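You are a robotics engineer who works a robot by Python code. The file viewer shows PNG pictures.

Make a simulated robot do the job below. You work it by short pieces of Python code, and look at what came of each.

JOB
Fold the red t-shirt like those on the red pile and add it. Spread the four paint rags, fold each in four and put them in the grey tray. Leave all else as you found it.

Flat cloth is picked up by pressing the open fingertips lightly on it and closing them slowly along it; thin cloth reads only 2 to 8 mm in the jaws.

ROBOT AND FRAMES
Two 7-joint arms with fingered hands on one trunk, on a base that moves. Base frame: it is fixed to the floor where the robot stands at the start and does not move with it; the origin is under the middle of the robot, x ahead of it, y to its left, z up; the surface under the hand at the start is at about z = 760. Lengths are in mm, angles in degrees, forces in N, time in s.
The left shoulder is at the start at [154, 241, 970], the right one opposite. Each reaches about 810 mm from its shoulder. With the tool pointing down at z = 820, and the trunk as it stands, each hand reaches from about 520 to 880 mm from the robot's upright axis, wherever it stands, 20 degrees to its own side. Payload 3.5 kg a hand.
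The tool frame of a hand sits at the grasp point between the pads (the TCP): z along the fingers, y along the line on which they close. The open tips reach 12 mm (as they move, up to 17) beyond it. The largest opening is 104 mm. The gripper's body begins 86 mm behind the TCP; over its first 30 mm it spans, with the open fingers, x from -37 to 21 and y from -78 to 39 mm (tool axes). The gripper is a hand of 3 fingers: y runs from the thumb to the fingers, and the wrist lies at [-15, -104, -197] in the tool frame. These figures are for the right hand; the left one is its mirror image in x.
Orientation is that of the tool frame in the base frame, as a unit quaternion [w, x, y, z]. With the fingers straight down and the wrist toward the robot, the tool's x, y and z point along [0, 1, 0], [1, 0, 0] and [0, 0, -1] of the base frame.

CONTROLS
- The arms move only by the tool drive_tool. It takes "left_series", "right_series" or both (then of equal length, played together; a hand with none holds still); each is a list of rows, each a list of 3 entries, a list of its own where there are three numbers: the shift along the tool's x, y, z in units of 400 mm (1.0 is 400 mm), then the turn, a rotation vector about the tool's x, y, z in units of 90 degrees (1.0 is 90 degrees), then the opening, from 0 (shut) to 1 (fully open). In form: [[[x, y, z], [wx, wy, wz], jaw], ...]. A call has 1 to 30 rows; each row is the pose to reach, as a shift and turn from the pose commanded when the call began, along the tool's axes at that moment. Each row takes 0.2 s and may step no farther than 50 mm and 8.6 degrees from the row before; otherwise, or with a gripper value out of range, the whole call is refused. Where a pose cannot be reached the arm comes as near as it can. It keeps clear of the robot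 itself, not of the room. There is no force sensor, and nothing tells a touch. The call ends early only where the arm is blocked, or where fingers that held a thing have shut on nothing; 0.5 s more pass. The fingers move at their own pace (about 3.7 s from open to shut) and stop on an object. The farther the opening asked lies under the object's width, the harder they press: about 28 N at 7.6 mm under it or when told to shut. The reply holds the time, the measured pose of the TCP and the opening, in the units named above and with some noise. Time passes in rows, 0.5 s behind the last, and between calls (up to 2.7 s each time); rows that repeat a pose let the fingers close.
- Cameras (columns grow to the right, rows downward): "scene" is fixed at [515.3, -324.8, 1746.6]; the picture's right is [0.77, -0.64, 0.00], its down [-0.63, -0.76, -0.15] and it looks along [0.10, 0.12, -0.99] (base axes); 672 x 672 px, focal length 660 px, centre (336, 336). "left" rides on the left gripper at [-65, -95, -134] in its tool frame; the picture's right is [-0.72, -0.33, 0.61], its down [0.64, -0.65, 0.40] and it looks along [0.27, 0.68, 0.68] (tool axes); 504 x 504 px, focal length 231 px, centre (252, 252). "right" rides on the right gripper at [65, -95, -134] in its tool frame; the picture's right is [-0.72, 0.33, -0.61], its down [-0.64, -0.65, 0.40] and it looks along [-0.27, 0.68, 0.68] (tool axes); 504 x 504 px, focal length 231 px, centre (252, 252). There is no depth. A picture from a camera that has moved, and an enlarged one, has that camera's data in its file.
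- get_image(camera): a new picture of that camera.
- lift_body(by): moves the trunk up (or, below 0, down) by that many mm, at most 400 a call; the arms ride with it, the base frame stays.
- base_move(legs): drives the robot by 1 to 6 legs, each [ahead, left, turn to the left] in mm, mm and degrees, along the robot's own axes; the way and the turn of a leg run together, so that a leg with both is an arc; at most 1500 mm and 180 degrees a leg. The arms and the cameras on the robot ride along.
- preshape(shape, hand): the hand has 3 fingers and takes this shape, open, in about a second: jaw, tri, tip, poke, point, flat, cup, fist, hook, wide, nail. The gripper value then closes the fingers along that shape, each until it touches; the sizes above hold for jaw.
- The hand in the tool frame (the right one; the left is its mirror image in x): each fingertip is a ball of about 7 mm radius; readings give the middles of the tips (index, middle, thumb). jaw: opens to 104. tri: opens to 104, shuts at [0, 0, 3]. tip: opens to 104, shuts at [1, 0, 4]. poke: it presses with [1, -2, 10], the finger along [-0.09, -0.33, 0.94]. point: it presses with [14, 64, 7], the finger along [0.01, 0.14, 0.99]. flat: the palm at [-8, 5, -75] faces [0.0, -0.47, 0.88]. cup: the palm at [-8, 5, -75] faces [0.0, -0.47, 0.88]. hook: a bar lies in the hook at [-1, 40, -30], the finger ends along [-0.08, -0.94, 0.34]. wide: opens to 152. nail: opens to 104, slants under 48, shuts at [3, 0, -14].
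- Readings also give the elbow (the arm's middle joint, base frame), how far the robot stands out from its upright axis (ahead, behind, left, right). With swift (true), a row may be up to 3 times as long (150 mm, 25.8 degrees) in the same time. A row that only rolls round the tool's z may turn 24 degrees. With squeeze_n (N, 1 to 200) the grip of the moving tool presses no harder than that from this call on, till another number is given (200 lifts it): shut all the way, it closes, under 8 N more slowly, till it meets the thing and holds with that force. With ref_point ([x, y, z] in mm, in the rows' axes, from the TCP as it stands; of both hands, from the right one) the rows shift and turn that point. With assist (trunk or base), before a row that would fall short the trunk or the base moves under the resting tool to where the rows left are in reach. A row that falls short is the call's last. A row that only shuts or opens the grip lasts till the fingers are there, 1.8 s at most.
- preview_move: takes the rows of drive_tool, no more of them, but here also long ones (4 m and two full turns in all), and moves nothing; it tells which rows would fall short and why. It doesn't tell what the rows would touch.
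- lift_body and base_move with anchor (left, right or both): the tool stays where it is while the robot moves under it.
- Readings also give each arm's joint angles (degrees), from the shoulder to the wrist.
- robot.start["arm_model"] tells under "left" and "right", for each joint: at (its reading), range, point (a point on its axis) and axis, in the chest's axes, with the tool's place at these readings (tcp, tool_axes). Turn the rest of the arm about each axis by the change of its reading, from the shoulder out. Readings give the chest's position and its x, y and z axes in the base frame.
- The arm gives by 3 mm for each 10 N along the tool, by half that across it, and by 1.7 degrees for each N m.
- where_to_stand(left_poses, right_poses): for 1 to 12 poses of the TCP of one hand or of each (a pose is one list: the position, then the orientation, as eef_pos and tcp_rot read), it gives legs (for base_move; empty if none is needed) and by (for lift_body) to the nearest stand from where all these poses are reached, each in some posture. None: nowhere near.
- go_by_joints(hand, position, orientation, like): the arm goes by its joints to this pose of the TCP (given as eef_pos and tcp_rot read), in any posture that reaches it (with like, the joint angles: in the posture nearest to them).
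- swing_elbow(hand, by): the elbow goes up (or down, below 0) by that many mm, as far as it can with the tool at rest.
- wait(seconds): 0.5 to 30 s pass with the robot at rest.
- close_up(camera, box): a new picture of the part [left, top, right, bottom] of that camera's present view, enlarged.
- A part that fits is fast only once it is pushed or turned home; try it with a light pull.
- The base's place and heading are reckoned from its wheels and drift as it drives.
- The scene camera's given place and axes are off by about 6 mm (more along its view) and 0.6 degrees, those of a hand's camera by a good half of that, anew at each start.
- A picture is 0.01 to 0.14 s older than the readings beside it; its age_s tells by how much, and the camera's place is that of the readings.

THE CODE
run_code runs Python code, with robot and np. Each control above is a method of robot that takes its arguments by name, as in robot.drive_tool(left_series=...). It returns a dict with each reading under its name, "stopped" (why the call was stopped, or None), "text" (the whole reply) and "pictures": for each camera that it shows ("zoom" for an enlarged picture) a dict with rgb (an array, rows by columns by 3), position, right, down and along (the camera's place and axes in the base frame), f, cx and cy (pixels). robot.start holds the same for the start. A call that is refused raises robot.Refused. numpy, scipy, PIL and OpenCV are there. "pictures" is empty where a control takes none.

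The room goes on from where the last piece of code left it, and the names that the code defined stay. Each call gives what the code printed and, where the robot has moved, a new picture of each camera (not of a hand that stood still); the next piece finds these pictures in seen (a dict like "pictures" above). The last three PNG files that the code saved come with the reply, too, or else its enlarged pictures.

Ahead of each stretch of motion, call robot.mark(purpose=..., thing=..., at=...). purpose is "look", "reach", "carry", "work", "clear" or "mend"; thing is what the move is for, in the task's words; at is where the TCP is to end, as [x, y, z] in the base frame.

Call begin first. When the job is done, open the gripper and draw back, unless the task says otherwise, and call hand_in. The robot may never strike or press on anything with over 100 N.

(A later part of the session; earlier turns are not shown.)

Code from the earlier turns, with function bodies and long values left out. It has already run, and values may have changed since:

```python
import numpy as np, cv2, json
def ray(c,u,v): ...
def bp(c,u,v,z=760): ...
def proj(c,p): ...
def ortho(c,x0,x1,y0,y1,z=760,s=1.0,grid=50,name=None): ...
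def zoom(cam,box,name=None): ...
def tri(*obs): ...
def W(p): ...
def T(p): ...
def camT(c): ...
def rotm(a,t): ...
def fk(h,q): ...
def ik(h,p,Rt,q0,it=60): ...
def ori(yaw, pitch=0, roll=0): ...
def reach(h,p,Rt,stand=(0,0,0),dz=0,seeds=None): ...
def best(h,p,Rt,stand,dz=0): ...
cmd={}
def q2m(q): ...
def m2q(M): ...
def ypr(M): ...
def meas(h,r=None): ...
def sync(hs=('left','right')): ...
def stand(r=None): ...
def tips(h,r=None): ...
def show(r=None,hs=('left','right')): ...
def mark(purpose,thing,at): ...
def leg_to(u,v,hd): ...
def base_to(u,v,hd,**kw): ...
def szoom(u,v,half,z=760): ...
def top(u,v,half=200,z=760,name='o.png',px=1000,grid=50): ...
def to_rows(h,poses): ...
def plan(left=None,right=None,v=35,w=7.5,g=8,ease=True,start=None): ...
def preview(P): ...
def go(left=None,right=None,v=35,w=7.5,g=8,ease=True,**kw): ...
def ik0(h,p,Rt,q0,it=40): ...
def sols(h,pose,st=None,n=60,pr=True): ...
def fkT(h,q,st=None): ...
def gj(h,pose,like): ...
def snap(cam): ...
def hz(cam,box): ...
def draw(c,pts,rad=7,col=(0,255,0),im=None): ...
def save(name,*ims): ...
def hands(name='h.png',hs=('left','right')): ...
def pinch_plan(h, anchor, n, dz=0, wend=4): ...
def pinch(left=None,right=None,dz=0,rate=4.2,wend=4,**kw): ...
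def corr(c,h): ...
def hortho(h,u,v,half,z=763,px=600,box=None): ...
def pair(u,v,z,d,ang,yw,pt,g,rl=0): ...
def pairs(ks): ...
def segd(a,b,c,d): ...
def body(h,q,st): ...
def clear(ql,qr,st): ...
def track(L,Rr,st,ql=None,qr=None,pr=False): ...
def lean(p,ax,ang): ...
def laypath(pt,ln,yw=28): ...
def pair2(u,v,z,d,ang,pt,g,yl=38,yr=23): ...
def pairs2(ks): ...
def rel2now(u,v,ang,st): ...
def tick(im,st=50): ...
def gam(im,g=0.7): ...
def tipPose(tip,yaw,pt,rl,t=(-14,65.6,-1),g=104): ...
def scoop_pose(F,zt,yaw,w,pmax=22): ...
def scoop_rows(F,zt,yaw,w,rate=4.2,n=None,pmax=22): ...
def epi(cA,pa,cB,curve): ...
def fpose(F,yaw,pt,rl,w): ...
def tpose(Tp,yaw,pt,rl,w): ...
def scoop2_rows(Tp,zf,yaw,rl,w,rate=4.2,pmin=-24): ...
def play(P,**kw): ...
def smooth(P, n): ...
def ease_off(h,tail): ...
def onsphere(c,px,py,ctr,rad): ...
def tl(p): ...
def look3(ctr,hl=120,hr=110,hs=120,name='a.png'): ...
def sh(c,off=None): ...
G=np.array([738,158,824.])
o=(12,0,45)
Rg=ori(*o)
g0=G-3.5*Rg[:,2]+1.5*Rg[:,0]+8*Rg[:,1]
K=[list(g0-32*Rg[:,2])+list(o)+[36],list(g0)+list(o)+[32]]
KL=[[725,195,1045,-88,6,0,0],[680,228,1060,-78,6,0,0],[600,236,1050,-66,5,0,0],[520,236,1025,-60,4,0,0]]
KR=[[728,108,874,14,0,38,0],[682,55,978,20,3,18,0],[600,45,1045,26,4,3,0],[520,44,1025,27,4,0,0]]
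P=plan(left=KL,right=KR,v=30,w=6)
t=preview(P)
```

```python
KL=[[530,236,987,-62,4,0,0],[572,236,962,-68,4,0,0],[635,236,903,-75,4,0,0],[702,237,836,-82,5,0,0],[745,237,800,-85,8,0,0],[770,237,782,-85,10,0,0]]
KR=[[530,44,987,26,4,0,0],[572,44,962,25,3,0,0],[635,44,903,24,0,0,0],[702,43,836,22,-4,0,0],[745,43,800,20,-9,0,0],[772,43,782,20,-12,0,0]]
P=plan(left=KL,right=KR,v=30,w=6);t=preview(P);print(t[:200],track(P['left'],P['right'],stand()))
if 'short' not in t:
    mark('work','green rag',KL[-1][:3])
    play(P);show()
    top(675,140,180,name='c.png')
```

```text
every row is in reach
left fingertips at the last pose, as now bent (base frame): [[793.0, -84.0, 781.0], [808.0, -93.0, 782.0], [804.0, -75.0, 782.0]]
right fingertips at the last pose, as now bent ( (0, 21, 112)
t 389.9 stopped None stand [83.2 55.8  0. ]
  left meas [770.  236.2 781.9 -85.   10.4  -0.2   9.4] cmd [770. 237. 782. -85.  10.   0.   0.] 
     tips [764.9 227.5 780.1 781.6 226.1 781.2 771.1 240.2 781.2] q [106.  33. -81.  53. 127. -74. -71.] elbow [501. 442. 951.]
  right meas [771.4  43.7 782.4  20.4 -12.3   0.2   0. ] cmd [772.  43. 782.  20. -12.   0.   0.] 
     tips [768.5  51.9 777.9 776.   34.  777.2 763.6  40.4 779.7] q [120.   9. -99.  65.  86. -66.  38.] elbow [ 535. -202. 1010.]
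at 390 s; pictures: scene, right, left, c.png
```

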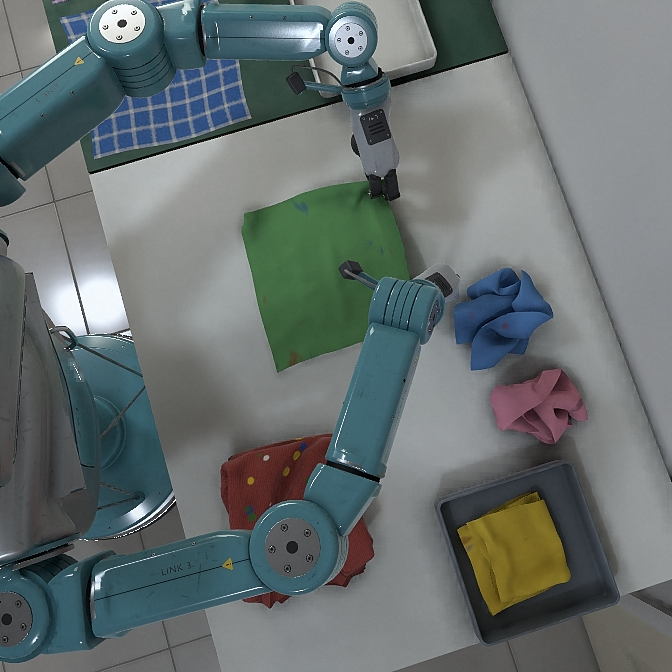

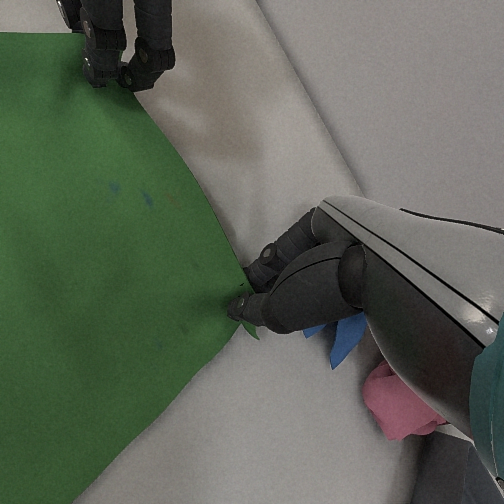

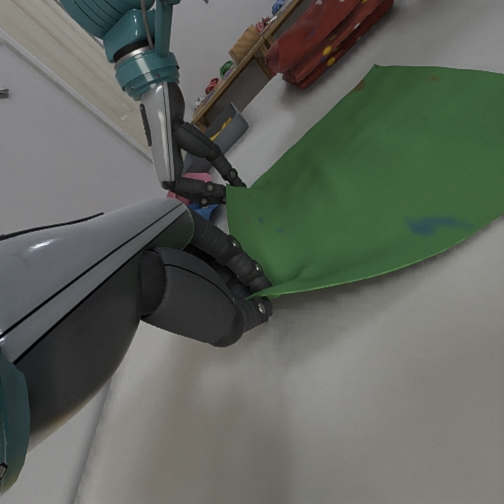

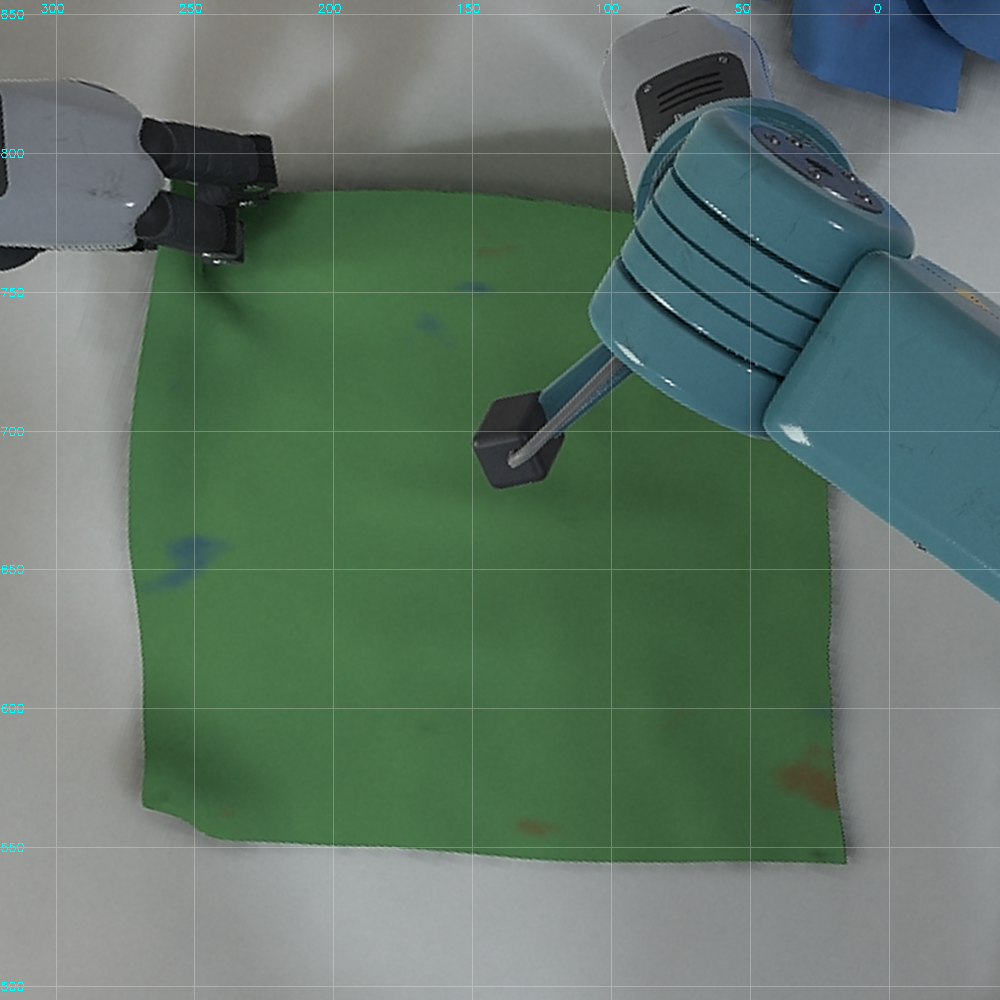

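```python
go(left=[[779,238,780,-85,10,0,0]],right=[[786,42,781,20,-12,0,0]],v=14)
mark('reach','green rag',[580,235,769])
KL=[[779,246,781,-85,10,0,20],[779,266,786,-85,8,0,28],[765,272,825,-75,4,0,34],[670,255,850,-40,2,0,38],[585,238,812,-14,2,0,38]]
KR=[[790,41,782,20,-12,0,20],[800,38,790,20,-10,0,28],[785,36,828,18,-6,0,34],[675,34,850,15,0,0,38],[578,32,812,14,2,0,38]]
P=plan(left=KL,right=KR,v=30,w=7.5,g=6);t=preview(P);print(t[:200],track(P['left'],P['right'],stand()))
if 'short' not in t:
    play(P);show()
    top(685,140,180,name='c.png')
    save('a.png',hortho('left',580,240,60,z=763),hortho('right',580,30,60,z=763))
```

```text
every row is in reach
left fingertips at the last pose, as now bent (base frame): [[634.0, -16.0, 810.0], [647.0, -4.0, 811.0], [629.0, -3.0, 812.0]]
right fingertips at the last pose, as now bent (ba (0, 3, 72)
t 395.3 stopped None stand [83.2 55.8  0. ]
  left meas [585.2 238.8 811.9 -13.7   2.2   0.   37.5] cmd [585. 238. 812. -14.   2.   0.  38.] 
     tips [608.6 226.5 808.3 613.3 243.8 808.5 557.8 245.6 807.5] q [ 131.   60. -104.  141.   61.  -71.   74.] elbow [ 401.  547. 1026.]
  right meas [577.9  32.  811.9  14.1   2.    0.1  38.9] cmd [578.  32. 812.  14.   2.   0.  38.] 
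     tips [600.3  43.7 808.9 606.2  28.1 808.8 552.   24.4 807.9] q [ 132.   25. -102.  131.   62.  -78.   98.] elbow [ 505. -281. 1069.]
at 395 s; pictures: scene, right, left, c.png, a.png
```

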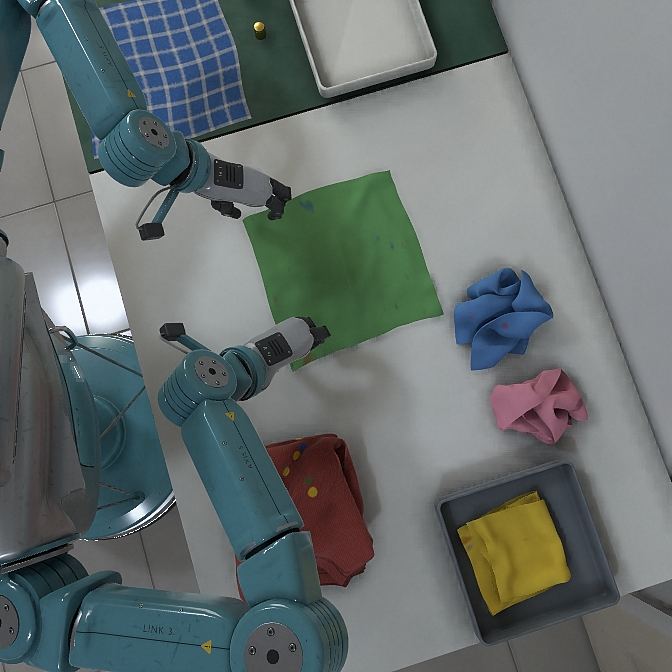

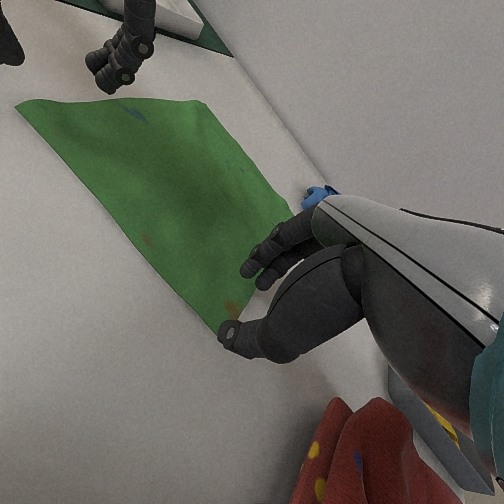

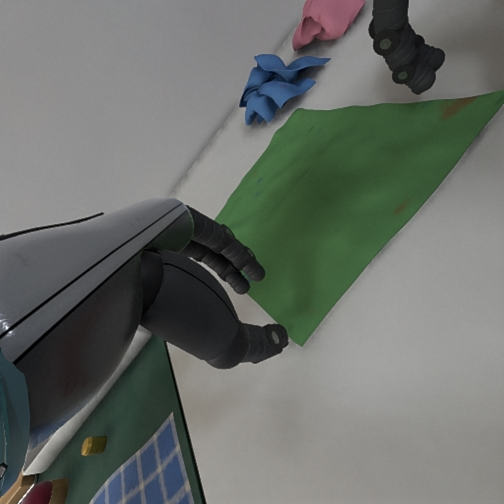

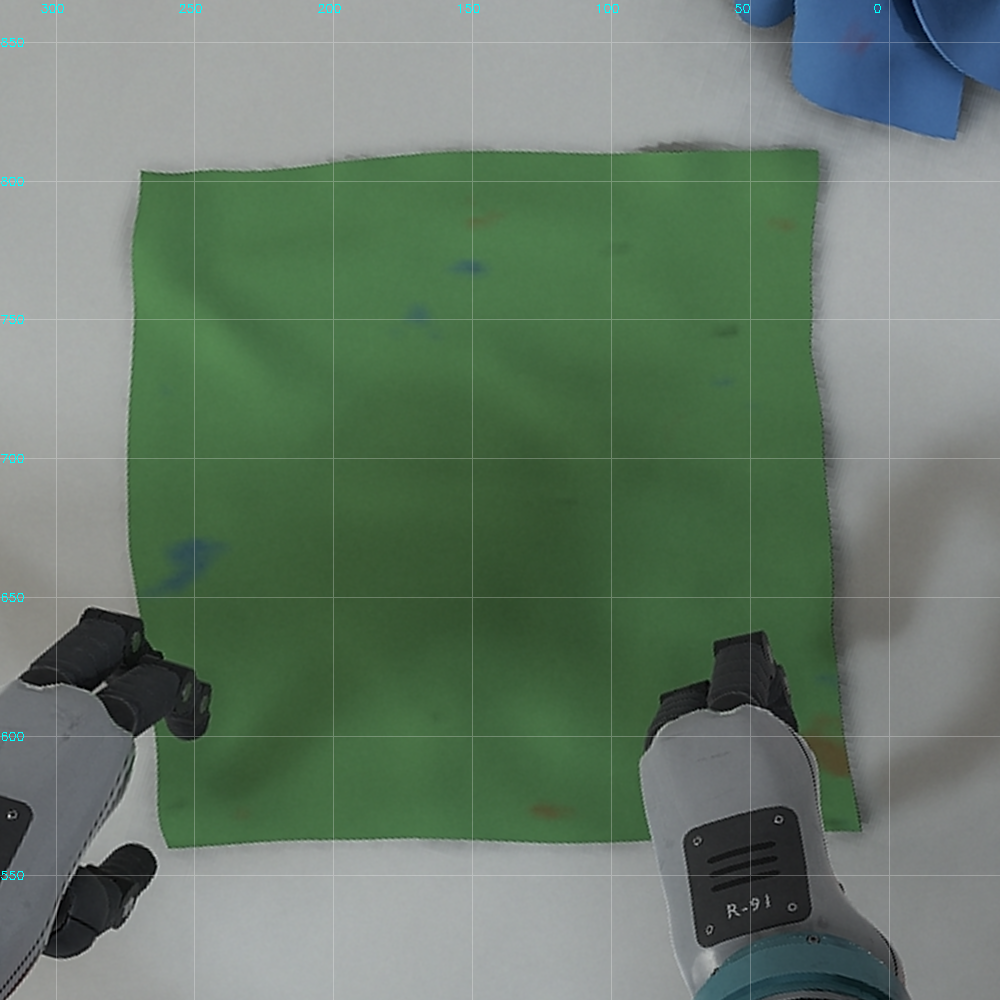

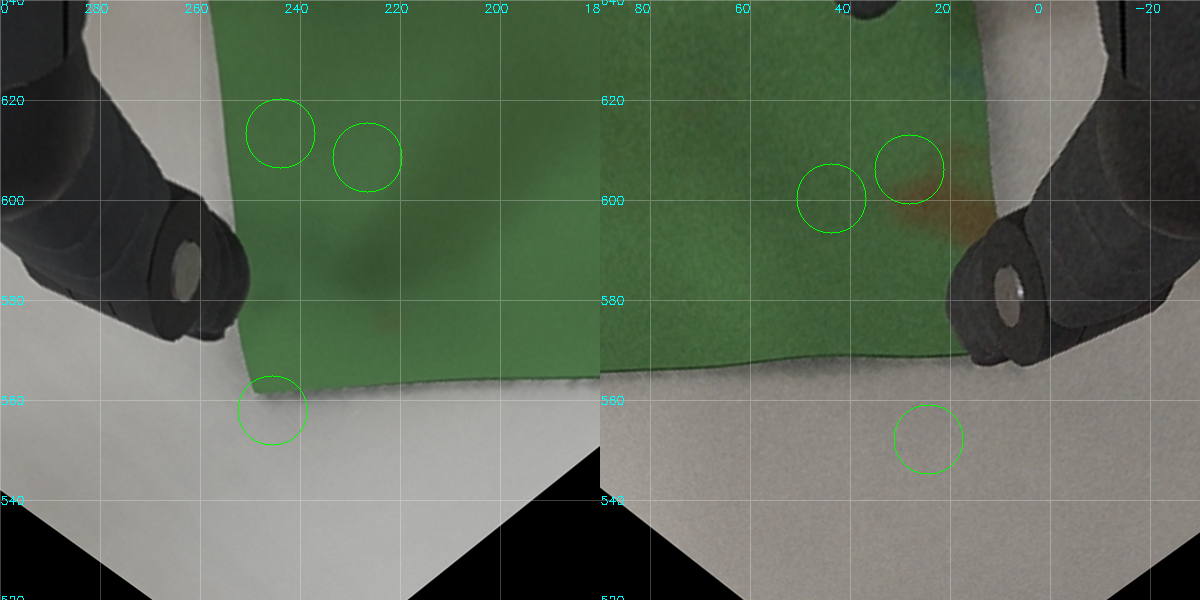

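```python
pl=tpose((553,232,765),-16,2,0,36);pr=tpose((560,27,765),14,2,0,36);pl[2]=pr[2]=769;print(np.round(pl),np.round(pr))
up=lambda p,d:list(np.array(p)+[0,0,d,0,0,0,0])
P=plan(left=[up(pl,14),pl],right=[up(pr,14),pr],v=20);t=preview(P);print(t[:300])
if 'short' not in t:
    play(P);show()
    r=pinch(left=1,right=1,dz=-0.6,squeeze_n=10);show()
    save('a.png',gam(hz('left',[190,210,350,370])['rgb'],0.8),gam(hz('right',[154,210,314,370])['rgb'],0.6))
```

```text
[577. 225. 769. -16.   2.   0.  36.] [585.  33. 769.  14.   2.   0.  36.]
every row is in reach
left fingertips at the last pose, as now bent (base frame): [[636.0, -36.0, 766.0], [647.0, -23.0, 766.0], [598.0, 2.0, 765.0]]
right fingertips at the last pose, as now bent (base frame): [[577.0, -193.0, 766.0], [576.0, -210.0, 766.0], [525.0, -192.0, 765.0]]
t 396.6 stopped None stand [83.2 55.9  0. ]
  left meas [577.  224.4 773.1 -15.9   2.    0.   37. ] cmd [577.4 225.  769.  -16.    2.    0.   36. ] 
     tips [599.7 211.5 770.  603.8 228.7 769.9 552.7 233.  769.4] q [ 124.   58. -106.  142.   51.  -69.   78.] elbow [ 416.  540. 1007.]
  right meas [583.9  33.6 772.4  14.1   1.9   0.2  37. ] cmd [584.6  33.1 769.   14.    2.    0.   36. ] 
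     tips [606.2  45.3 769.3 611.1  29.4 769.  559.9  28.1 769.8] q [ 127.   24. -106.  130.   55.  -77.  100.] elbow [ 515. -276. 1041.]
t 399.2 stopped None stand [83.2 55.8  0. ]
  left meas [592.7 220.5 771.3 -16.1   2.3   0.   11.7] cmd [592.8 220.6 769.  -16.    2.    0.    0. ] 
     tips [600.1 213.  770.1 605.5 227.8 769.6 586.1 222.1 770.7] q [ 125.   56. -107.  139.   52.  -67.   77.] elbow [ 422.  534. 1010.]
  right meas [599.9  37.6 771.2  14.1   2.1   0.2   9.2] cmd [600.1  37.  769.   14.    2.    0.    0. ] 
     tips [606.8  45.9 768.1 611.   29.5 770.1 593.4  37.4 769.5] q [ 127.   23. -107.  126.   55.  -75.   98.] elbow [ 516. -273. 1042.]
at 399 s; pictures: scene, right, left, a.png
```

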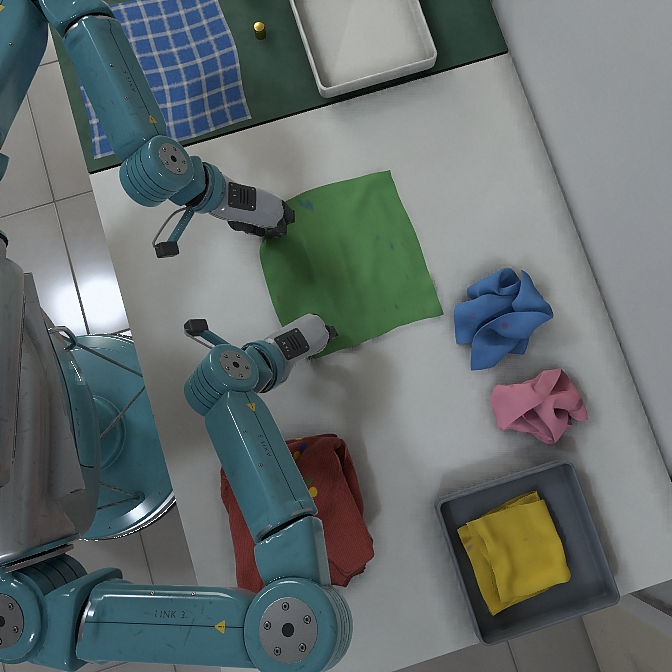

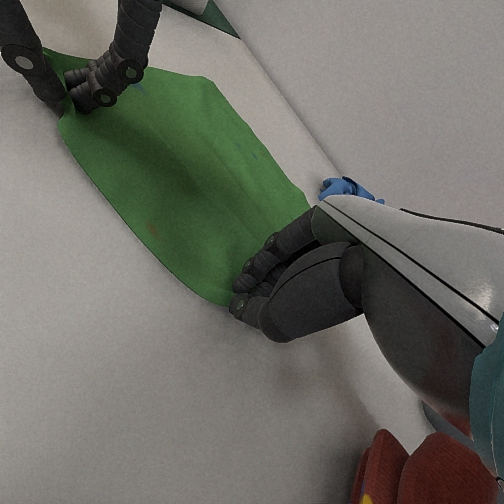

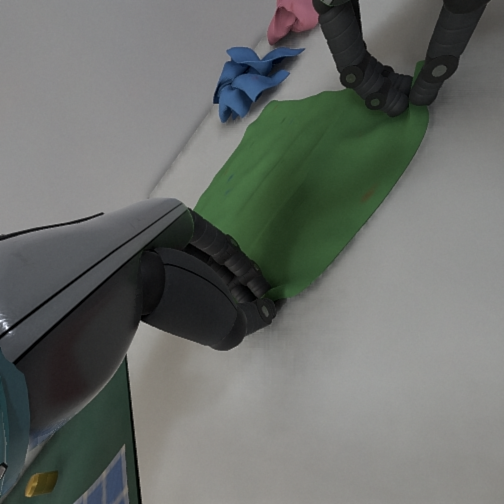

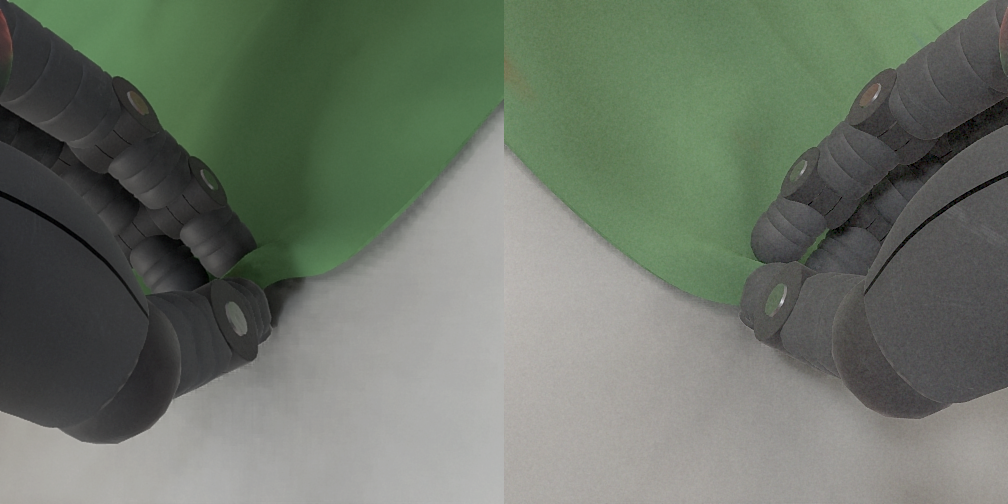

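```python
for nm,h,K,q in [('P','right',[[745,243,769,92,-1,0],[745,220,769,92,-1,0],[745,150,828,92,10,0],[745,90,792,92,20,0]],[107,-10,-83,45,100,-63,-50]),("P'",'left',[[750,42,769,-88,-1,0],[750,62,769,-88,-1,0],[750,135,828,-88,10,0],[750,195,792,-88,20,0]],[107,0,-83,45,100,-63,-50])]:
    for p in K:
        q,e,m=reach(h,p[:3],ori(*p[3:6]),stand(),0,q);print(nm,p,q.round(),round(e),round(m),fkT(h,q,stand())[2].round())
```

```text
P [745, 243, 769, 92, -1, 0] [110. -21. -74.   5. 105. -70. -63.] 104 2 [509. -51. 967.]
P [745, 220, 769, 92, -1, 0] [110. -21. -72.   5. 104. -72. -64.] 80 2 [509. -51. 970.]
P [745, 150, 828, 92, 10, 0] [128. -21. -60.   4. 110. -89. -96.] 173 2 [ 495.  -53. 1060.]
P [745, 90, 792, 92, 20, 0] [ 133.  -21.  -61.    4.  112. -108. -131.] 331 2 [ 487.  -53. 1080.]
P' [750, 42, 769, -88, -1, 0] [105.   8. -74.  52. 101. -72. -48.] 0 31 [538. 310. 939.]
P' [750, 62, 769, -88, -1, 0] [103.  11. -71.  55.  99. -74. -48.] 0 34 [536. 326. 933.]
P' [750, 135, 828, -88, 10, 0] [101.  24. -60.  63. 107. -79. -53.] 0 36 [520. 397. 931.]
P' [750, 195, 792, -88, 20, 0] [ 90.  31. -49.  62. 111. -80. -65.] 0 35 [494. 432. 885.]
at 399 s; pictures: none, as the robot has not moved
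```

```python
mark('work','green rag',[755,238,785])
KL=[[593,221,776,-16,2,0,0],[607,223,798,-16,2,0,0],[636,227,828,-16,0,0,0],[681,232,842,-16,-4,0,0],[725,236,826,-16,-9,0,0],[755,239,786,-16,-14,0,0]]
KR=[[600,37,776,14,2,0,0],[614,38,798,14,2,0,0],[644,42,828,15,0,0,0],[689,47,842,16,-4,0,0],[733,51,826,16,-9,0,0],[763,54,786,16,-14,0,0]]
P=plan(left=KL,right=KR,v=24,w=6);t=preview(P);print(t[:200],track(P['left'],P['right'],stand()))
if 'short' not in t:
    play(P);show()
    top(720,140,160,name='c.png')
```

```text
every row is in reach
left fingertips at the last pose, as now bent (base frame): [[792.0, -80.0, 782.0], [803.0, -68.0, 781.0], [783.0, -67.0, 787.0]]
right fingertips at the last pose, as now bent ( (0, 5, 37)
t 401.9 stopped None stand [83.2 55.8  0. ]
  left meas [755.5 239.1 786.5 -16.  -13.8   0.1   4.6] cmd [755. 239. 786. -16. -14.   0.   0.] 
     tips [760.9 230.9 780.9 765.8 247.1 780.5 748.1 240.4 786. ] q [ 123.   35. -102.   82.   87.  -66.   33.] elbow [ 494.  448. 1019.]
  right meas [762.6  54.5 786.   16.1 -14.2  -0.    6.2] cmd [763.  54. 786.  16. -14.   0.   0.] 
     tips [766.9  61.9 780.9 771.4  45.4 781.9 755.9  53.  786.9] q [ 121.    7. -101.   63.   87.  -68.   43.] elbow [ 535. -188. 1018.]
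at 402 s; pictures: scene, right, left, c.png
```

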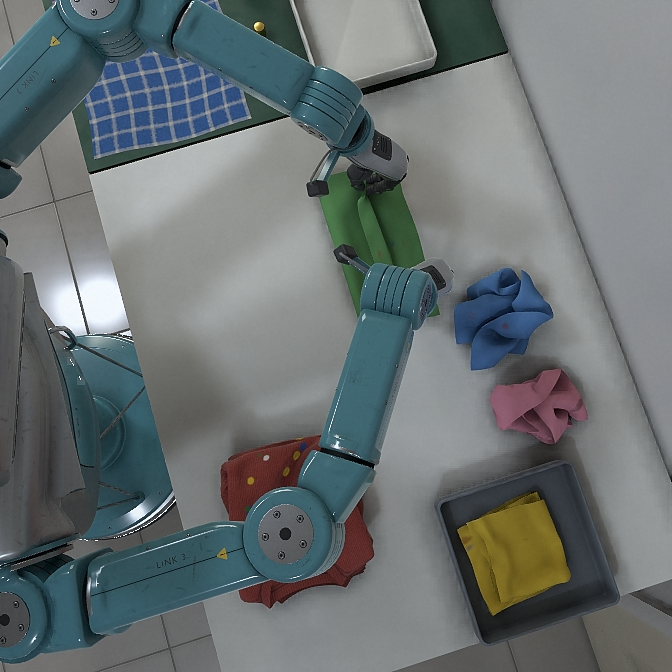

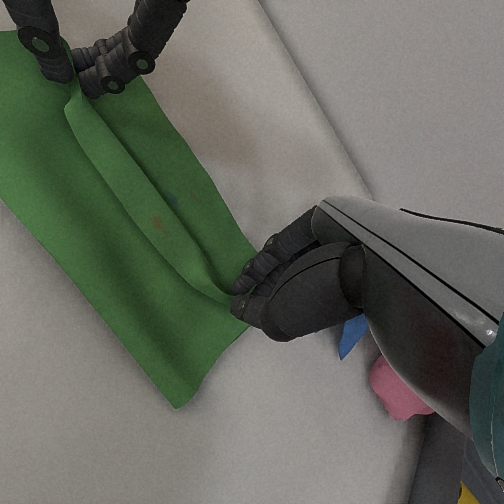

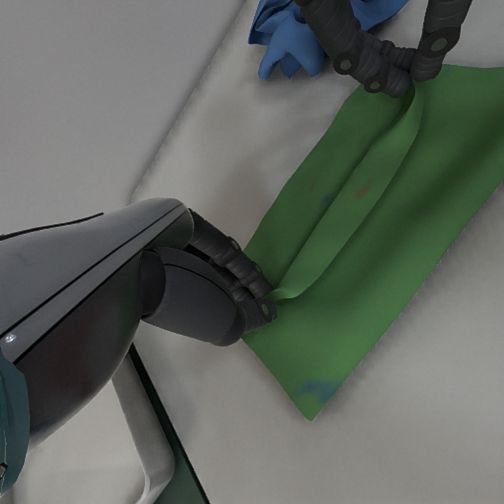

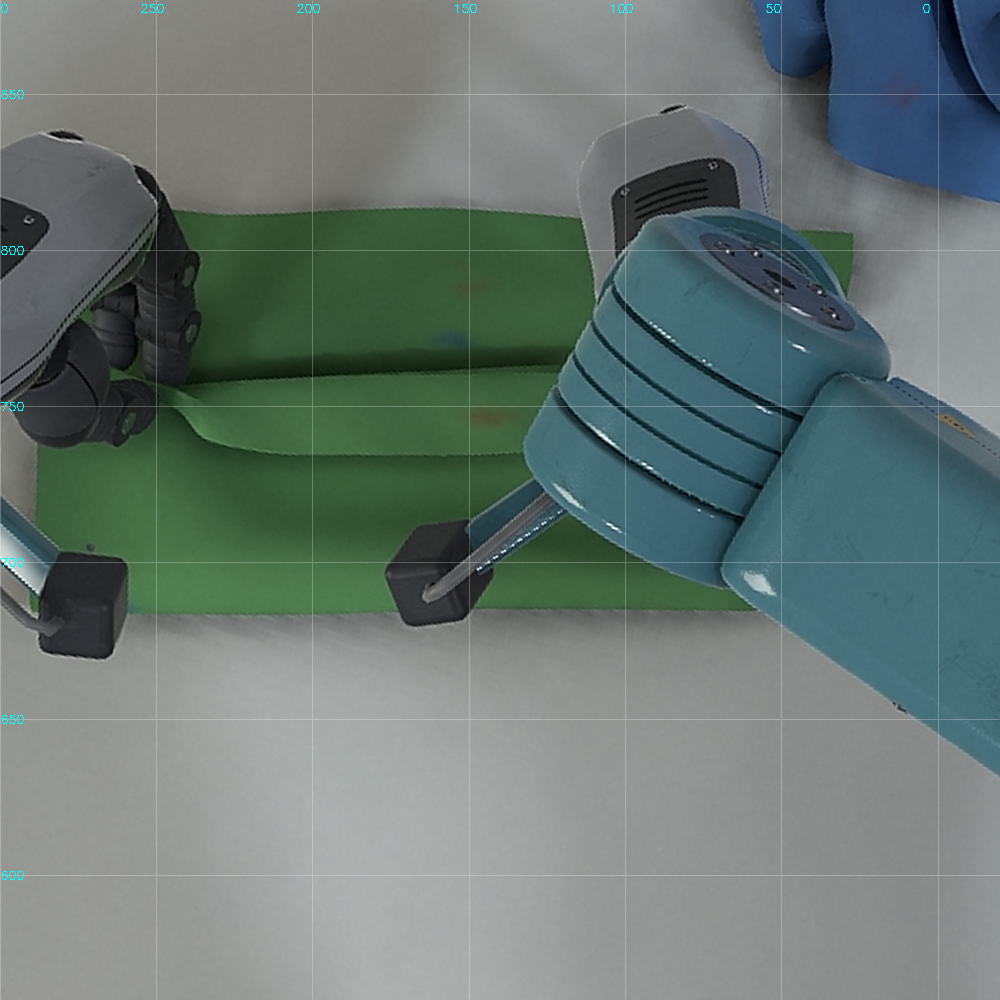

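```python
mark('clear','green rag',[790,230,850])
KL=[[765,239,785,-16,-8,0,20],[795,239,784,-16,-3,0,24],[818,239,788,-16,-2,0,26],[815,232,835,-24,0,0,30]]
KR=[[773,54,785,16,-8,0,20],[802,54,784,16,-3,0,24],[824,58,790,16,-2,0,26],[812,20,850,20,0,0,30]]
P=plan(left=KL,right=KR,v=17,w=6,g=6);t=preview(P);print(t[:200],track(P['left'],P['right'],stand()))
if 'short' not in t:
    play(P);show()
    top(740,140,160,name='c.png')
```

```text
every row is in reach
left fingertips at the last pose, as now bent (base frame): [[843.0, -109.0, 831.0], [856.0, -99.0, 831.0], [836.0, -96.0, 833.0]]
right fingertips at the last pose, as now bent  (0, 28, 38)
t 404.8 stopped None stand [83.3 55.9  0. ]
  left meas [814.8 232.5 835.4 -24.   -0.3  -0.   29.2] cmd [815. 232. 835. -24.   0.   0.  30.] 
     tips [831.4 218.  831.  838.8 233.7 831.  795.4 240.9 832.6] q [124.  34. -99.  75.  88. -56.  20.] elbow [ 495.  446. 1025.]
  right meas [812.   20.5 850.   20.1  -0.1  -0.1  29.9] cmd [812.  20. 850.  20.   0.   0.  30.] 
     tips [831.   33.5 846.3 836.3  17.6 845.8 790.3  12.7 846.3] q [125.  15. -99.  68.  82. -60.  38.] elbow [ 527. -233. 1040.]
at 405 s; pictures: scene, right, left, c.png
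```

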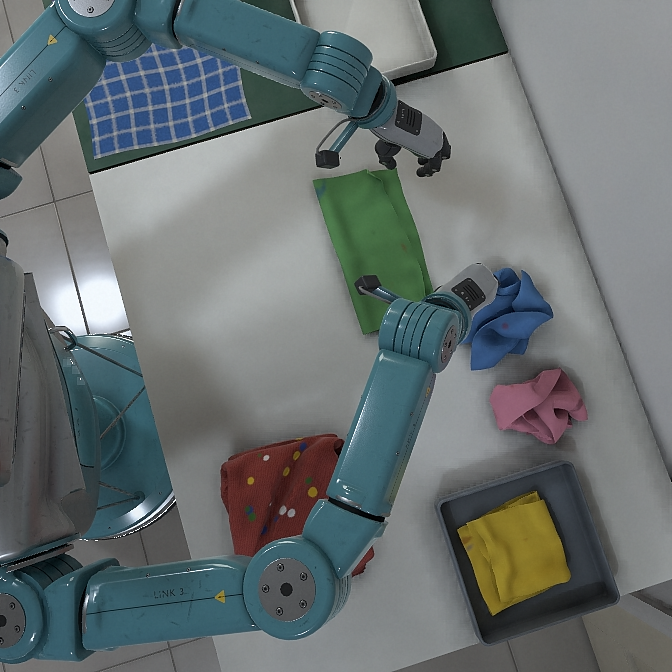

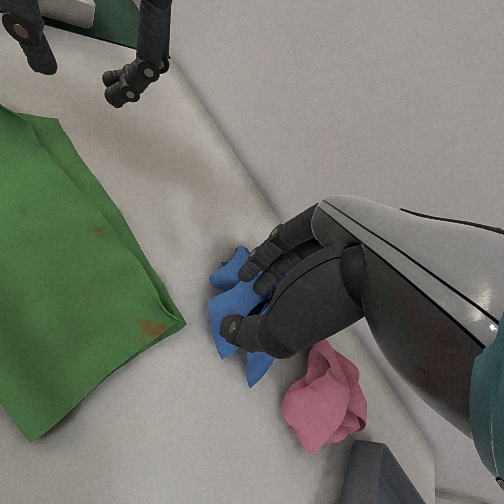

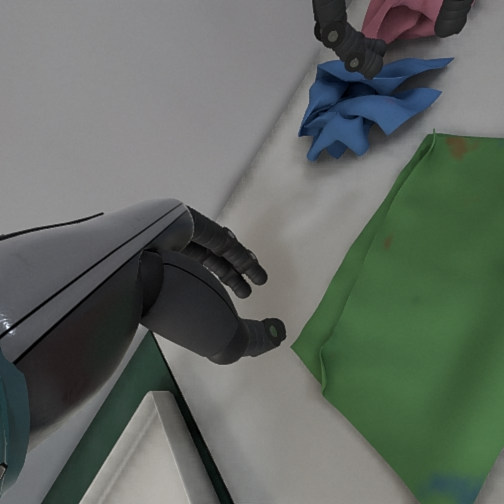

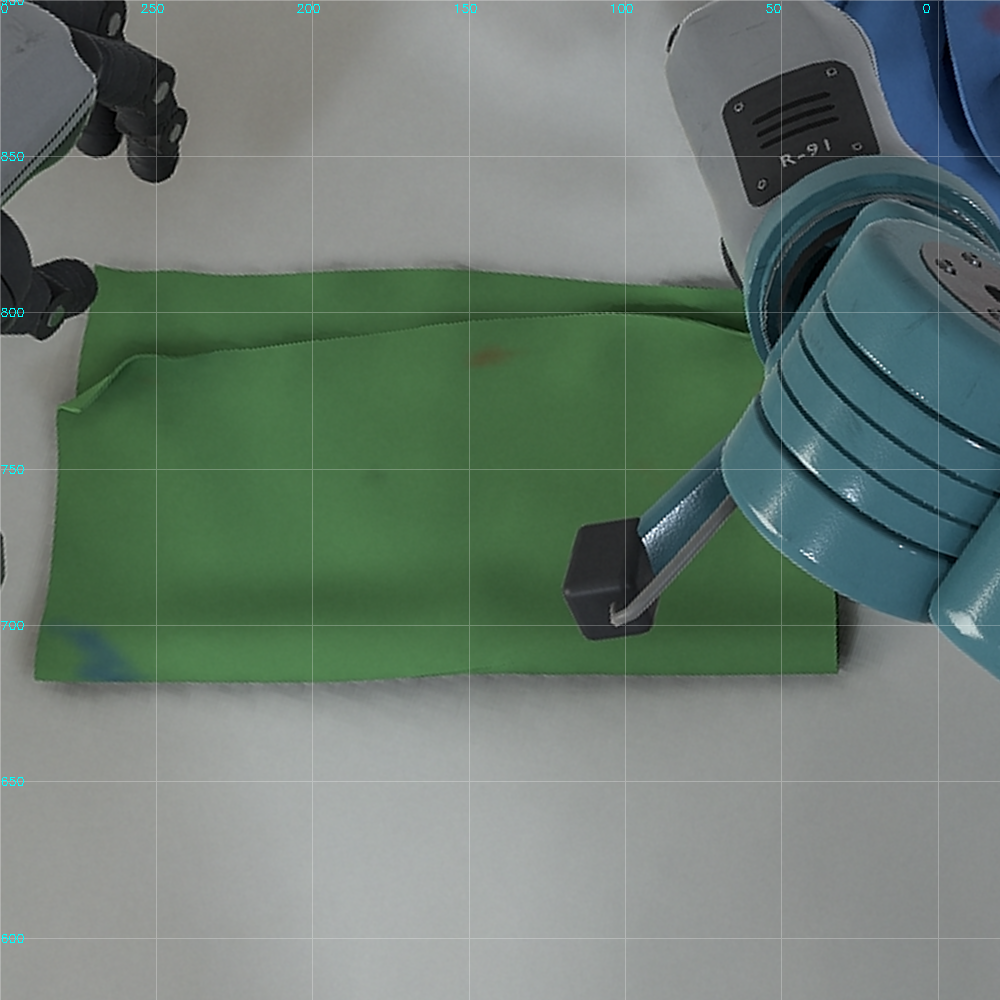

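```python
cl=corr(hz('left',[275,310,375,410]),'left');cs=sh(szoom(785,262,40,770));cr=corr(hz('right',[10,270,200,460]),'right')
save('a.png',gam(cl['rgb'],0.7),gam(cs['rgb'],0.7),gam(cr['rgb'],0.6))
save('b.png',hortho('left',780,250,50,z=764,box=[265,300,385,420]),hortho('right',745,40,75,z=764,box=[0,250,220,470]))
```

```text
at 405 s; pictures: a.png, b.png
```

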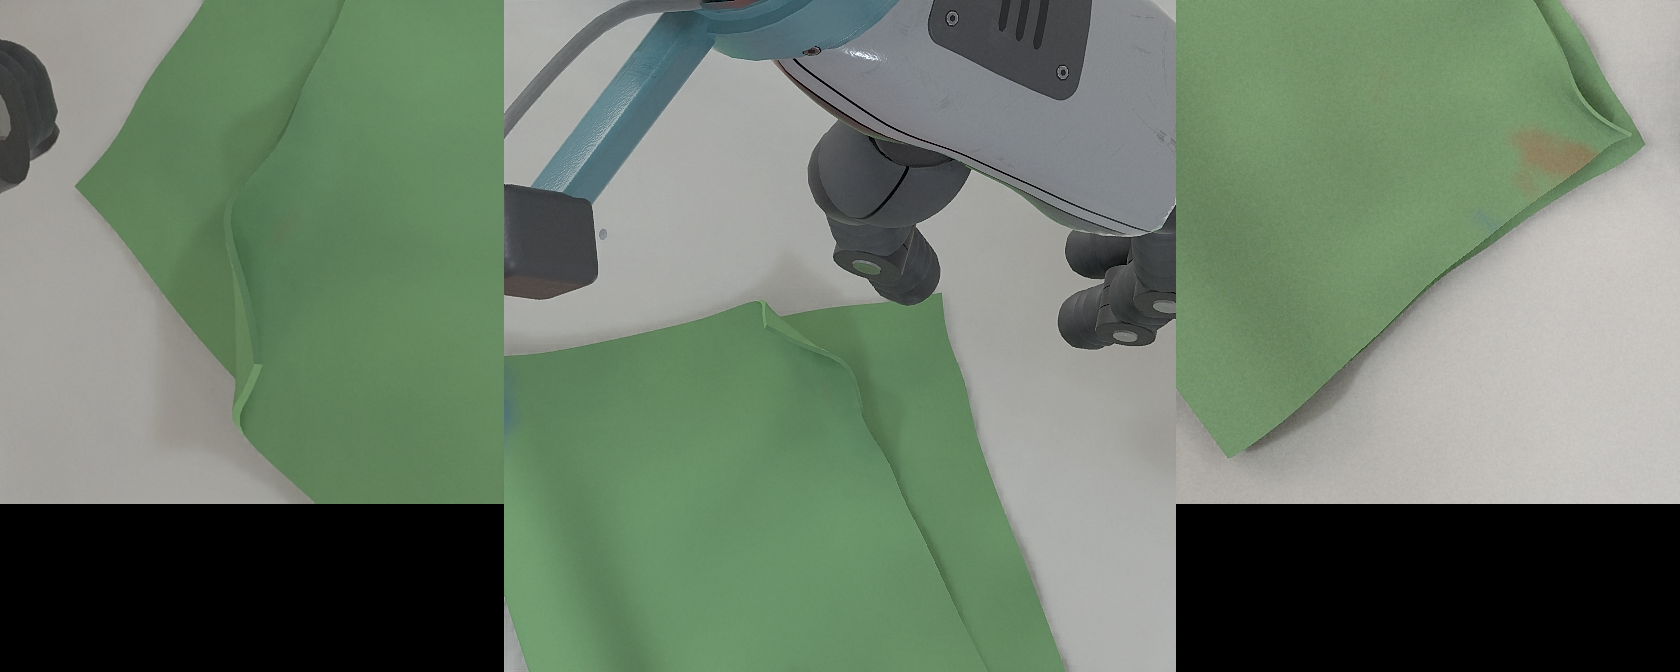

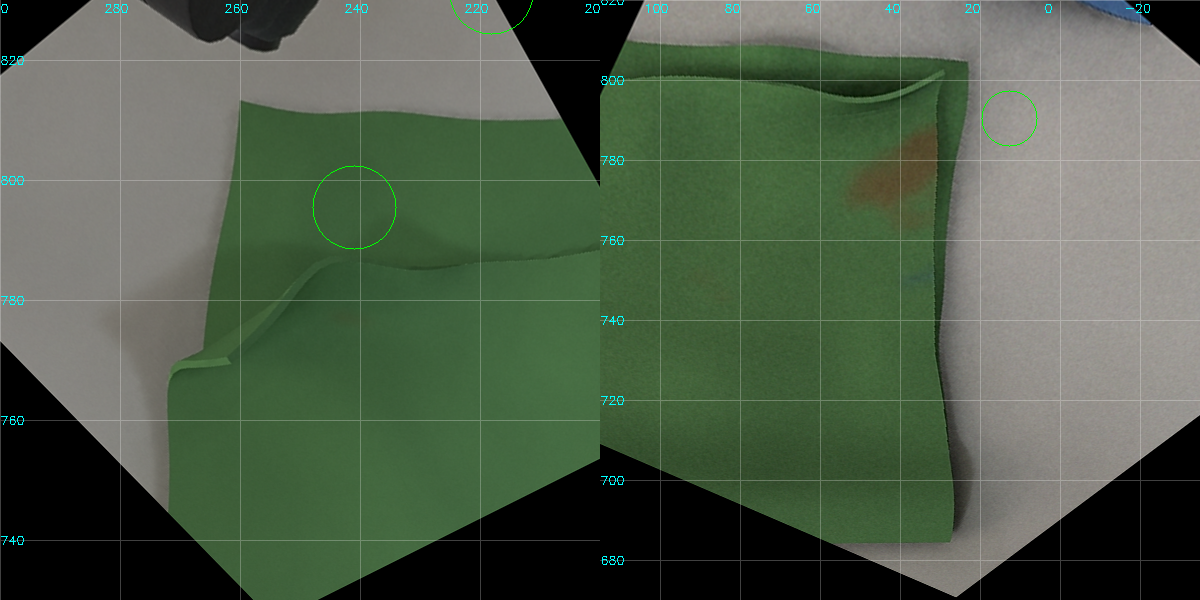

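```python
print('tip',tri((cs,262,328),(cl,256,365)),'base',tri((cs,257,302),(cl,240,425)),'low corner',tri((cs,438,294),(cl,76,187)))
print(epi(cl,(240,280),cs,[(262,328),(300,345),(335,360),(352,378),(358,410)]),epi(cl,(230,205),cs,[(262,328),(300,345),(335,360),(352,378),(358,410)]))
```

```text
tip (array([765.9, 259.4, 778.9]), [1.0, 1.0]) base (array([770.2, 273.9, 758.7]), [1.3, 1.3]) low corner (array([816.7, 262.4, 758. ]), [1.1, 1.1])
(array([794.9, 262.2, 721.5]), [0.0, 0.0]) (array([787.5, 244.9, 762. ]), [0.0, 0.0])
at 405 s; pictures: none, as the robot has not moved
```

```python
mark('work','green rag',[797,255,778])
KL=[[785,250,812,-2,0,0,22],[773,257,790,10,0,0,20],[773,257,774,10,0,0,20]]
KR=[[770,-50,885,32,0,0,34],[735,-100,895,42,0,0,36],[730,-105,895,45,0,0,36]]
P=plan(left=KL,right=KR,v=22,w=7);t=preview(P);print(t[:100],track(P['left'],P['right'],stand()))
if 'short' not in t:
    play(P);show(hs=['left'])
    r=pinch(left=0,squeeze_n=6);show(hs=['left'])
    save('a.png',gam(hz('left',[200,230,340,370])['rgb'],0.7));top(740,200,110,name='c.png')
```

```text
every row is in reach
left fingertips at the last pose, as now bent (base frame): [[832.0, -72.0, 77 (0, 37, 116)
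t 407.1 stopped None stand [83.2 55.8  0. ]
  left meas [772.9 256.8 774.1  10.1   0.   -0.2  21.4] cmd [773. 257. 774.  10.   0.   0.  20.] 
     tips [790.8 253.7 770.3 787.5 270.2 770.8 755.6 254.1 771.2] q [ 124.   37. -108.   95.   62.  -66.   76.] elbow [ 487.  462. 1019.]
t 408.8 stopped None stand [83.2 55.8  0. ]
  left meas [773.  257.  774.   10.   -0.1  -0.1  13.1] cmd [773. 257. 774.  10.   0.   0.   0.] 
     tips [784.6 253.2 770.8 782.4 270.2 771.1 765.5 255.6 772.7] q [ 124.   37. -108.   95.   62.  -66.   76.] elbow [ 487.  462. 1019.]
at 409 s; pictures: scene, right, left, a.png, c.png
```

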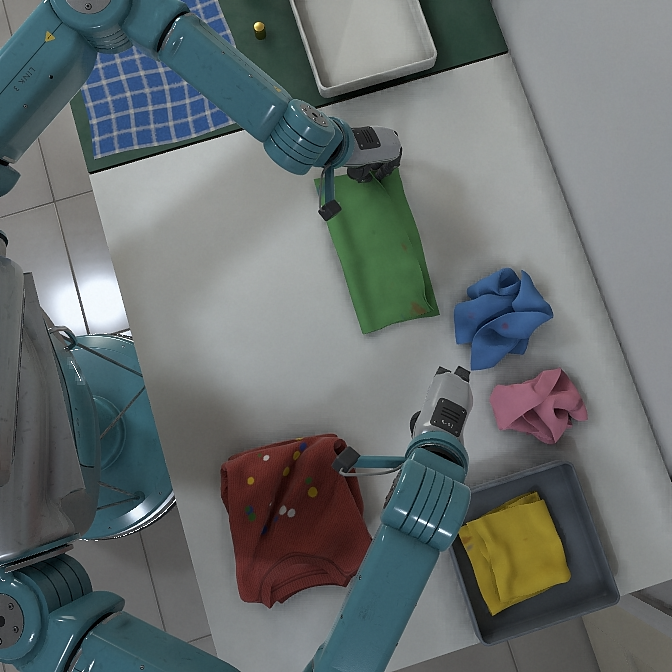

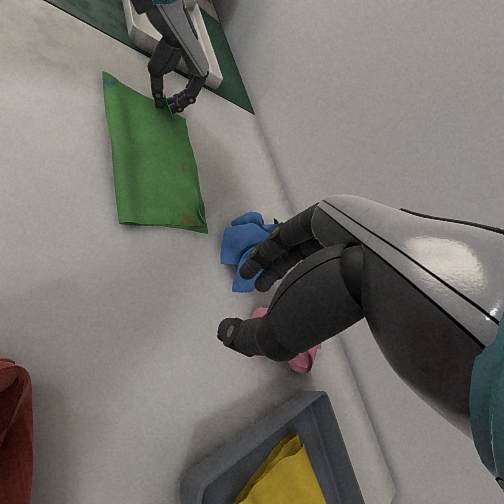

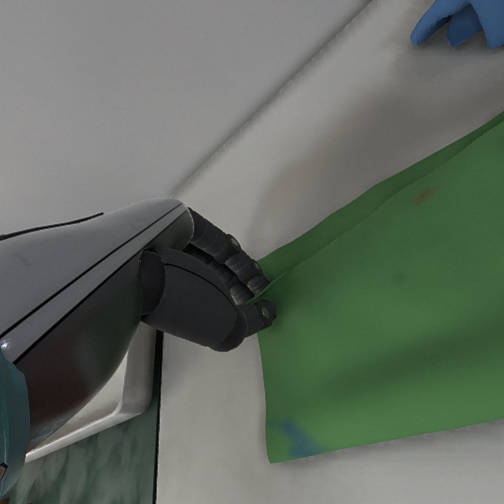

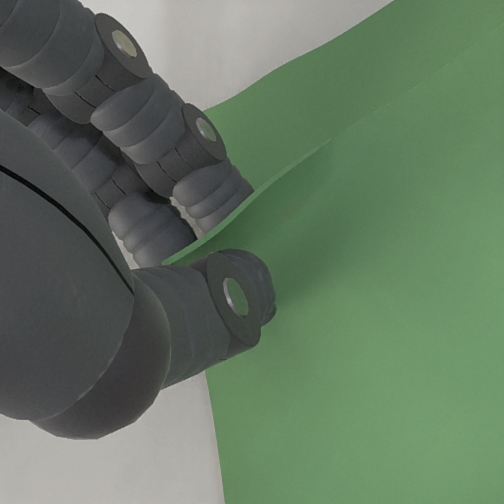

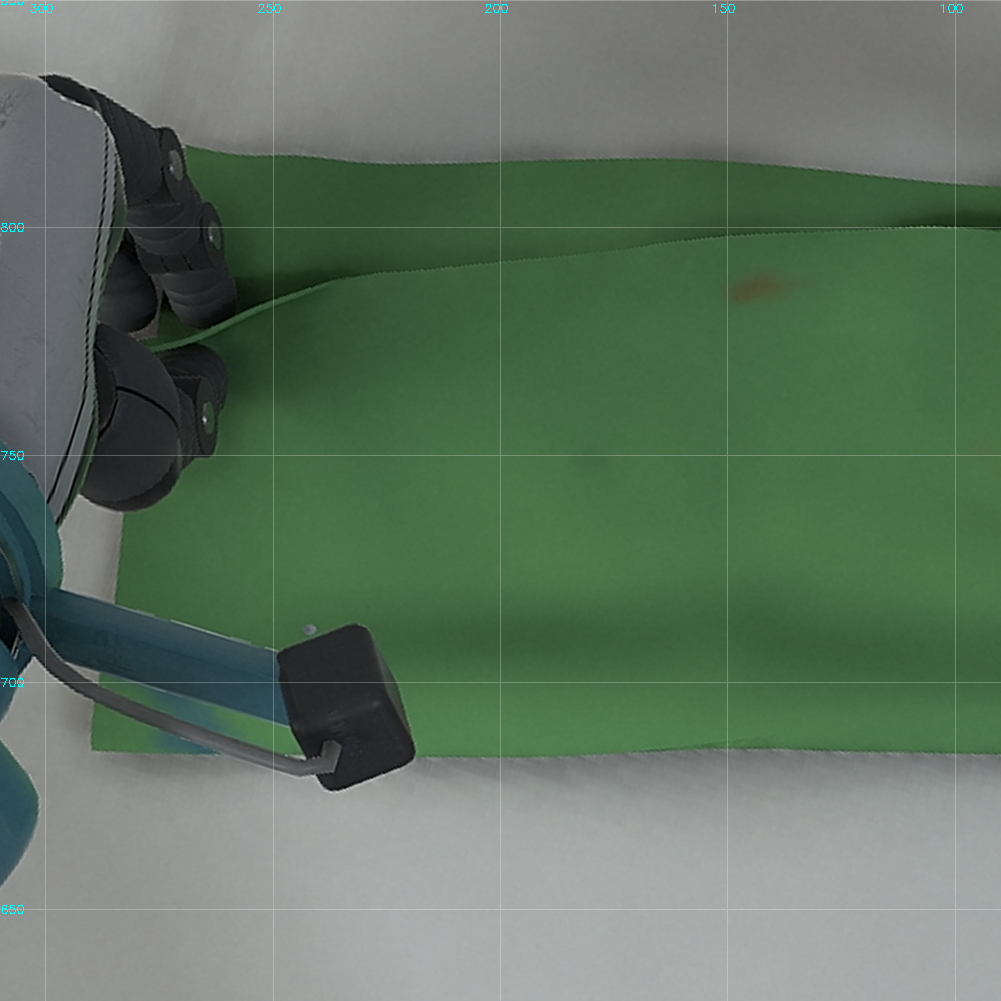

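```python
c0=cmd['left'].copy()
A=np.array([c0,c0+[0,0,3,0,0,0,0],c0+[2,0,14,0,0,0,0],c0+[10,-1,22,0,-3,0,0],c0+[18,-2,16,0,-8,0,0],c0+[24,-3,6,0,-12,0,0]])
play({'left':A},squeeze_n=8);show(hs=['left'])
top(750,160,140,name='c.png')
```

```text
t 410.6 stopped None stand [83.2 55.8  0. ]
  left meas [796.8 254.5 780.2   9.9 -12.1  -0.2   8.3] cmd [797. 254. 780.  10. -12.   0.   0.] 
     tips [805.2 250.  775.8 801.4 267.2 775.9 790.5 253.4 780.3] q [ 123.   29. -105.   73.   81.  -69.   57.] elbow [ 508.  423. 1018.]
at 411 s; pictures: scene, left, c.png
```

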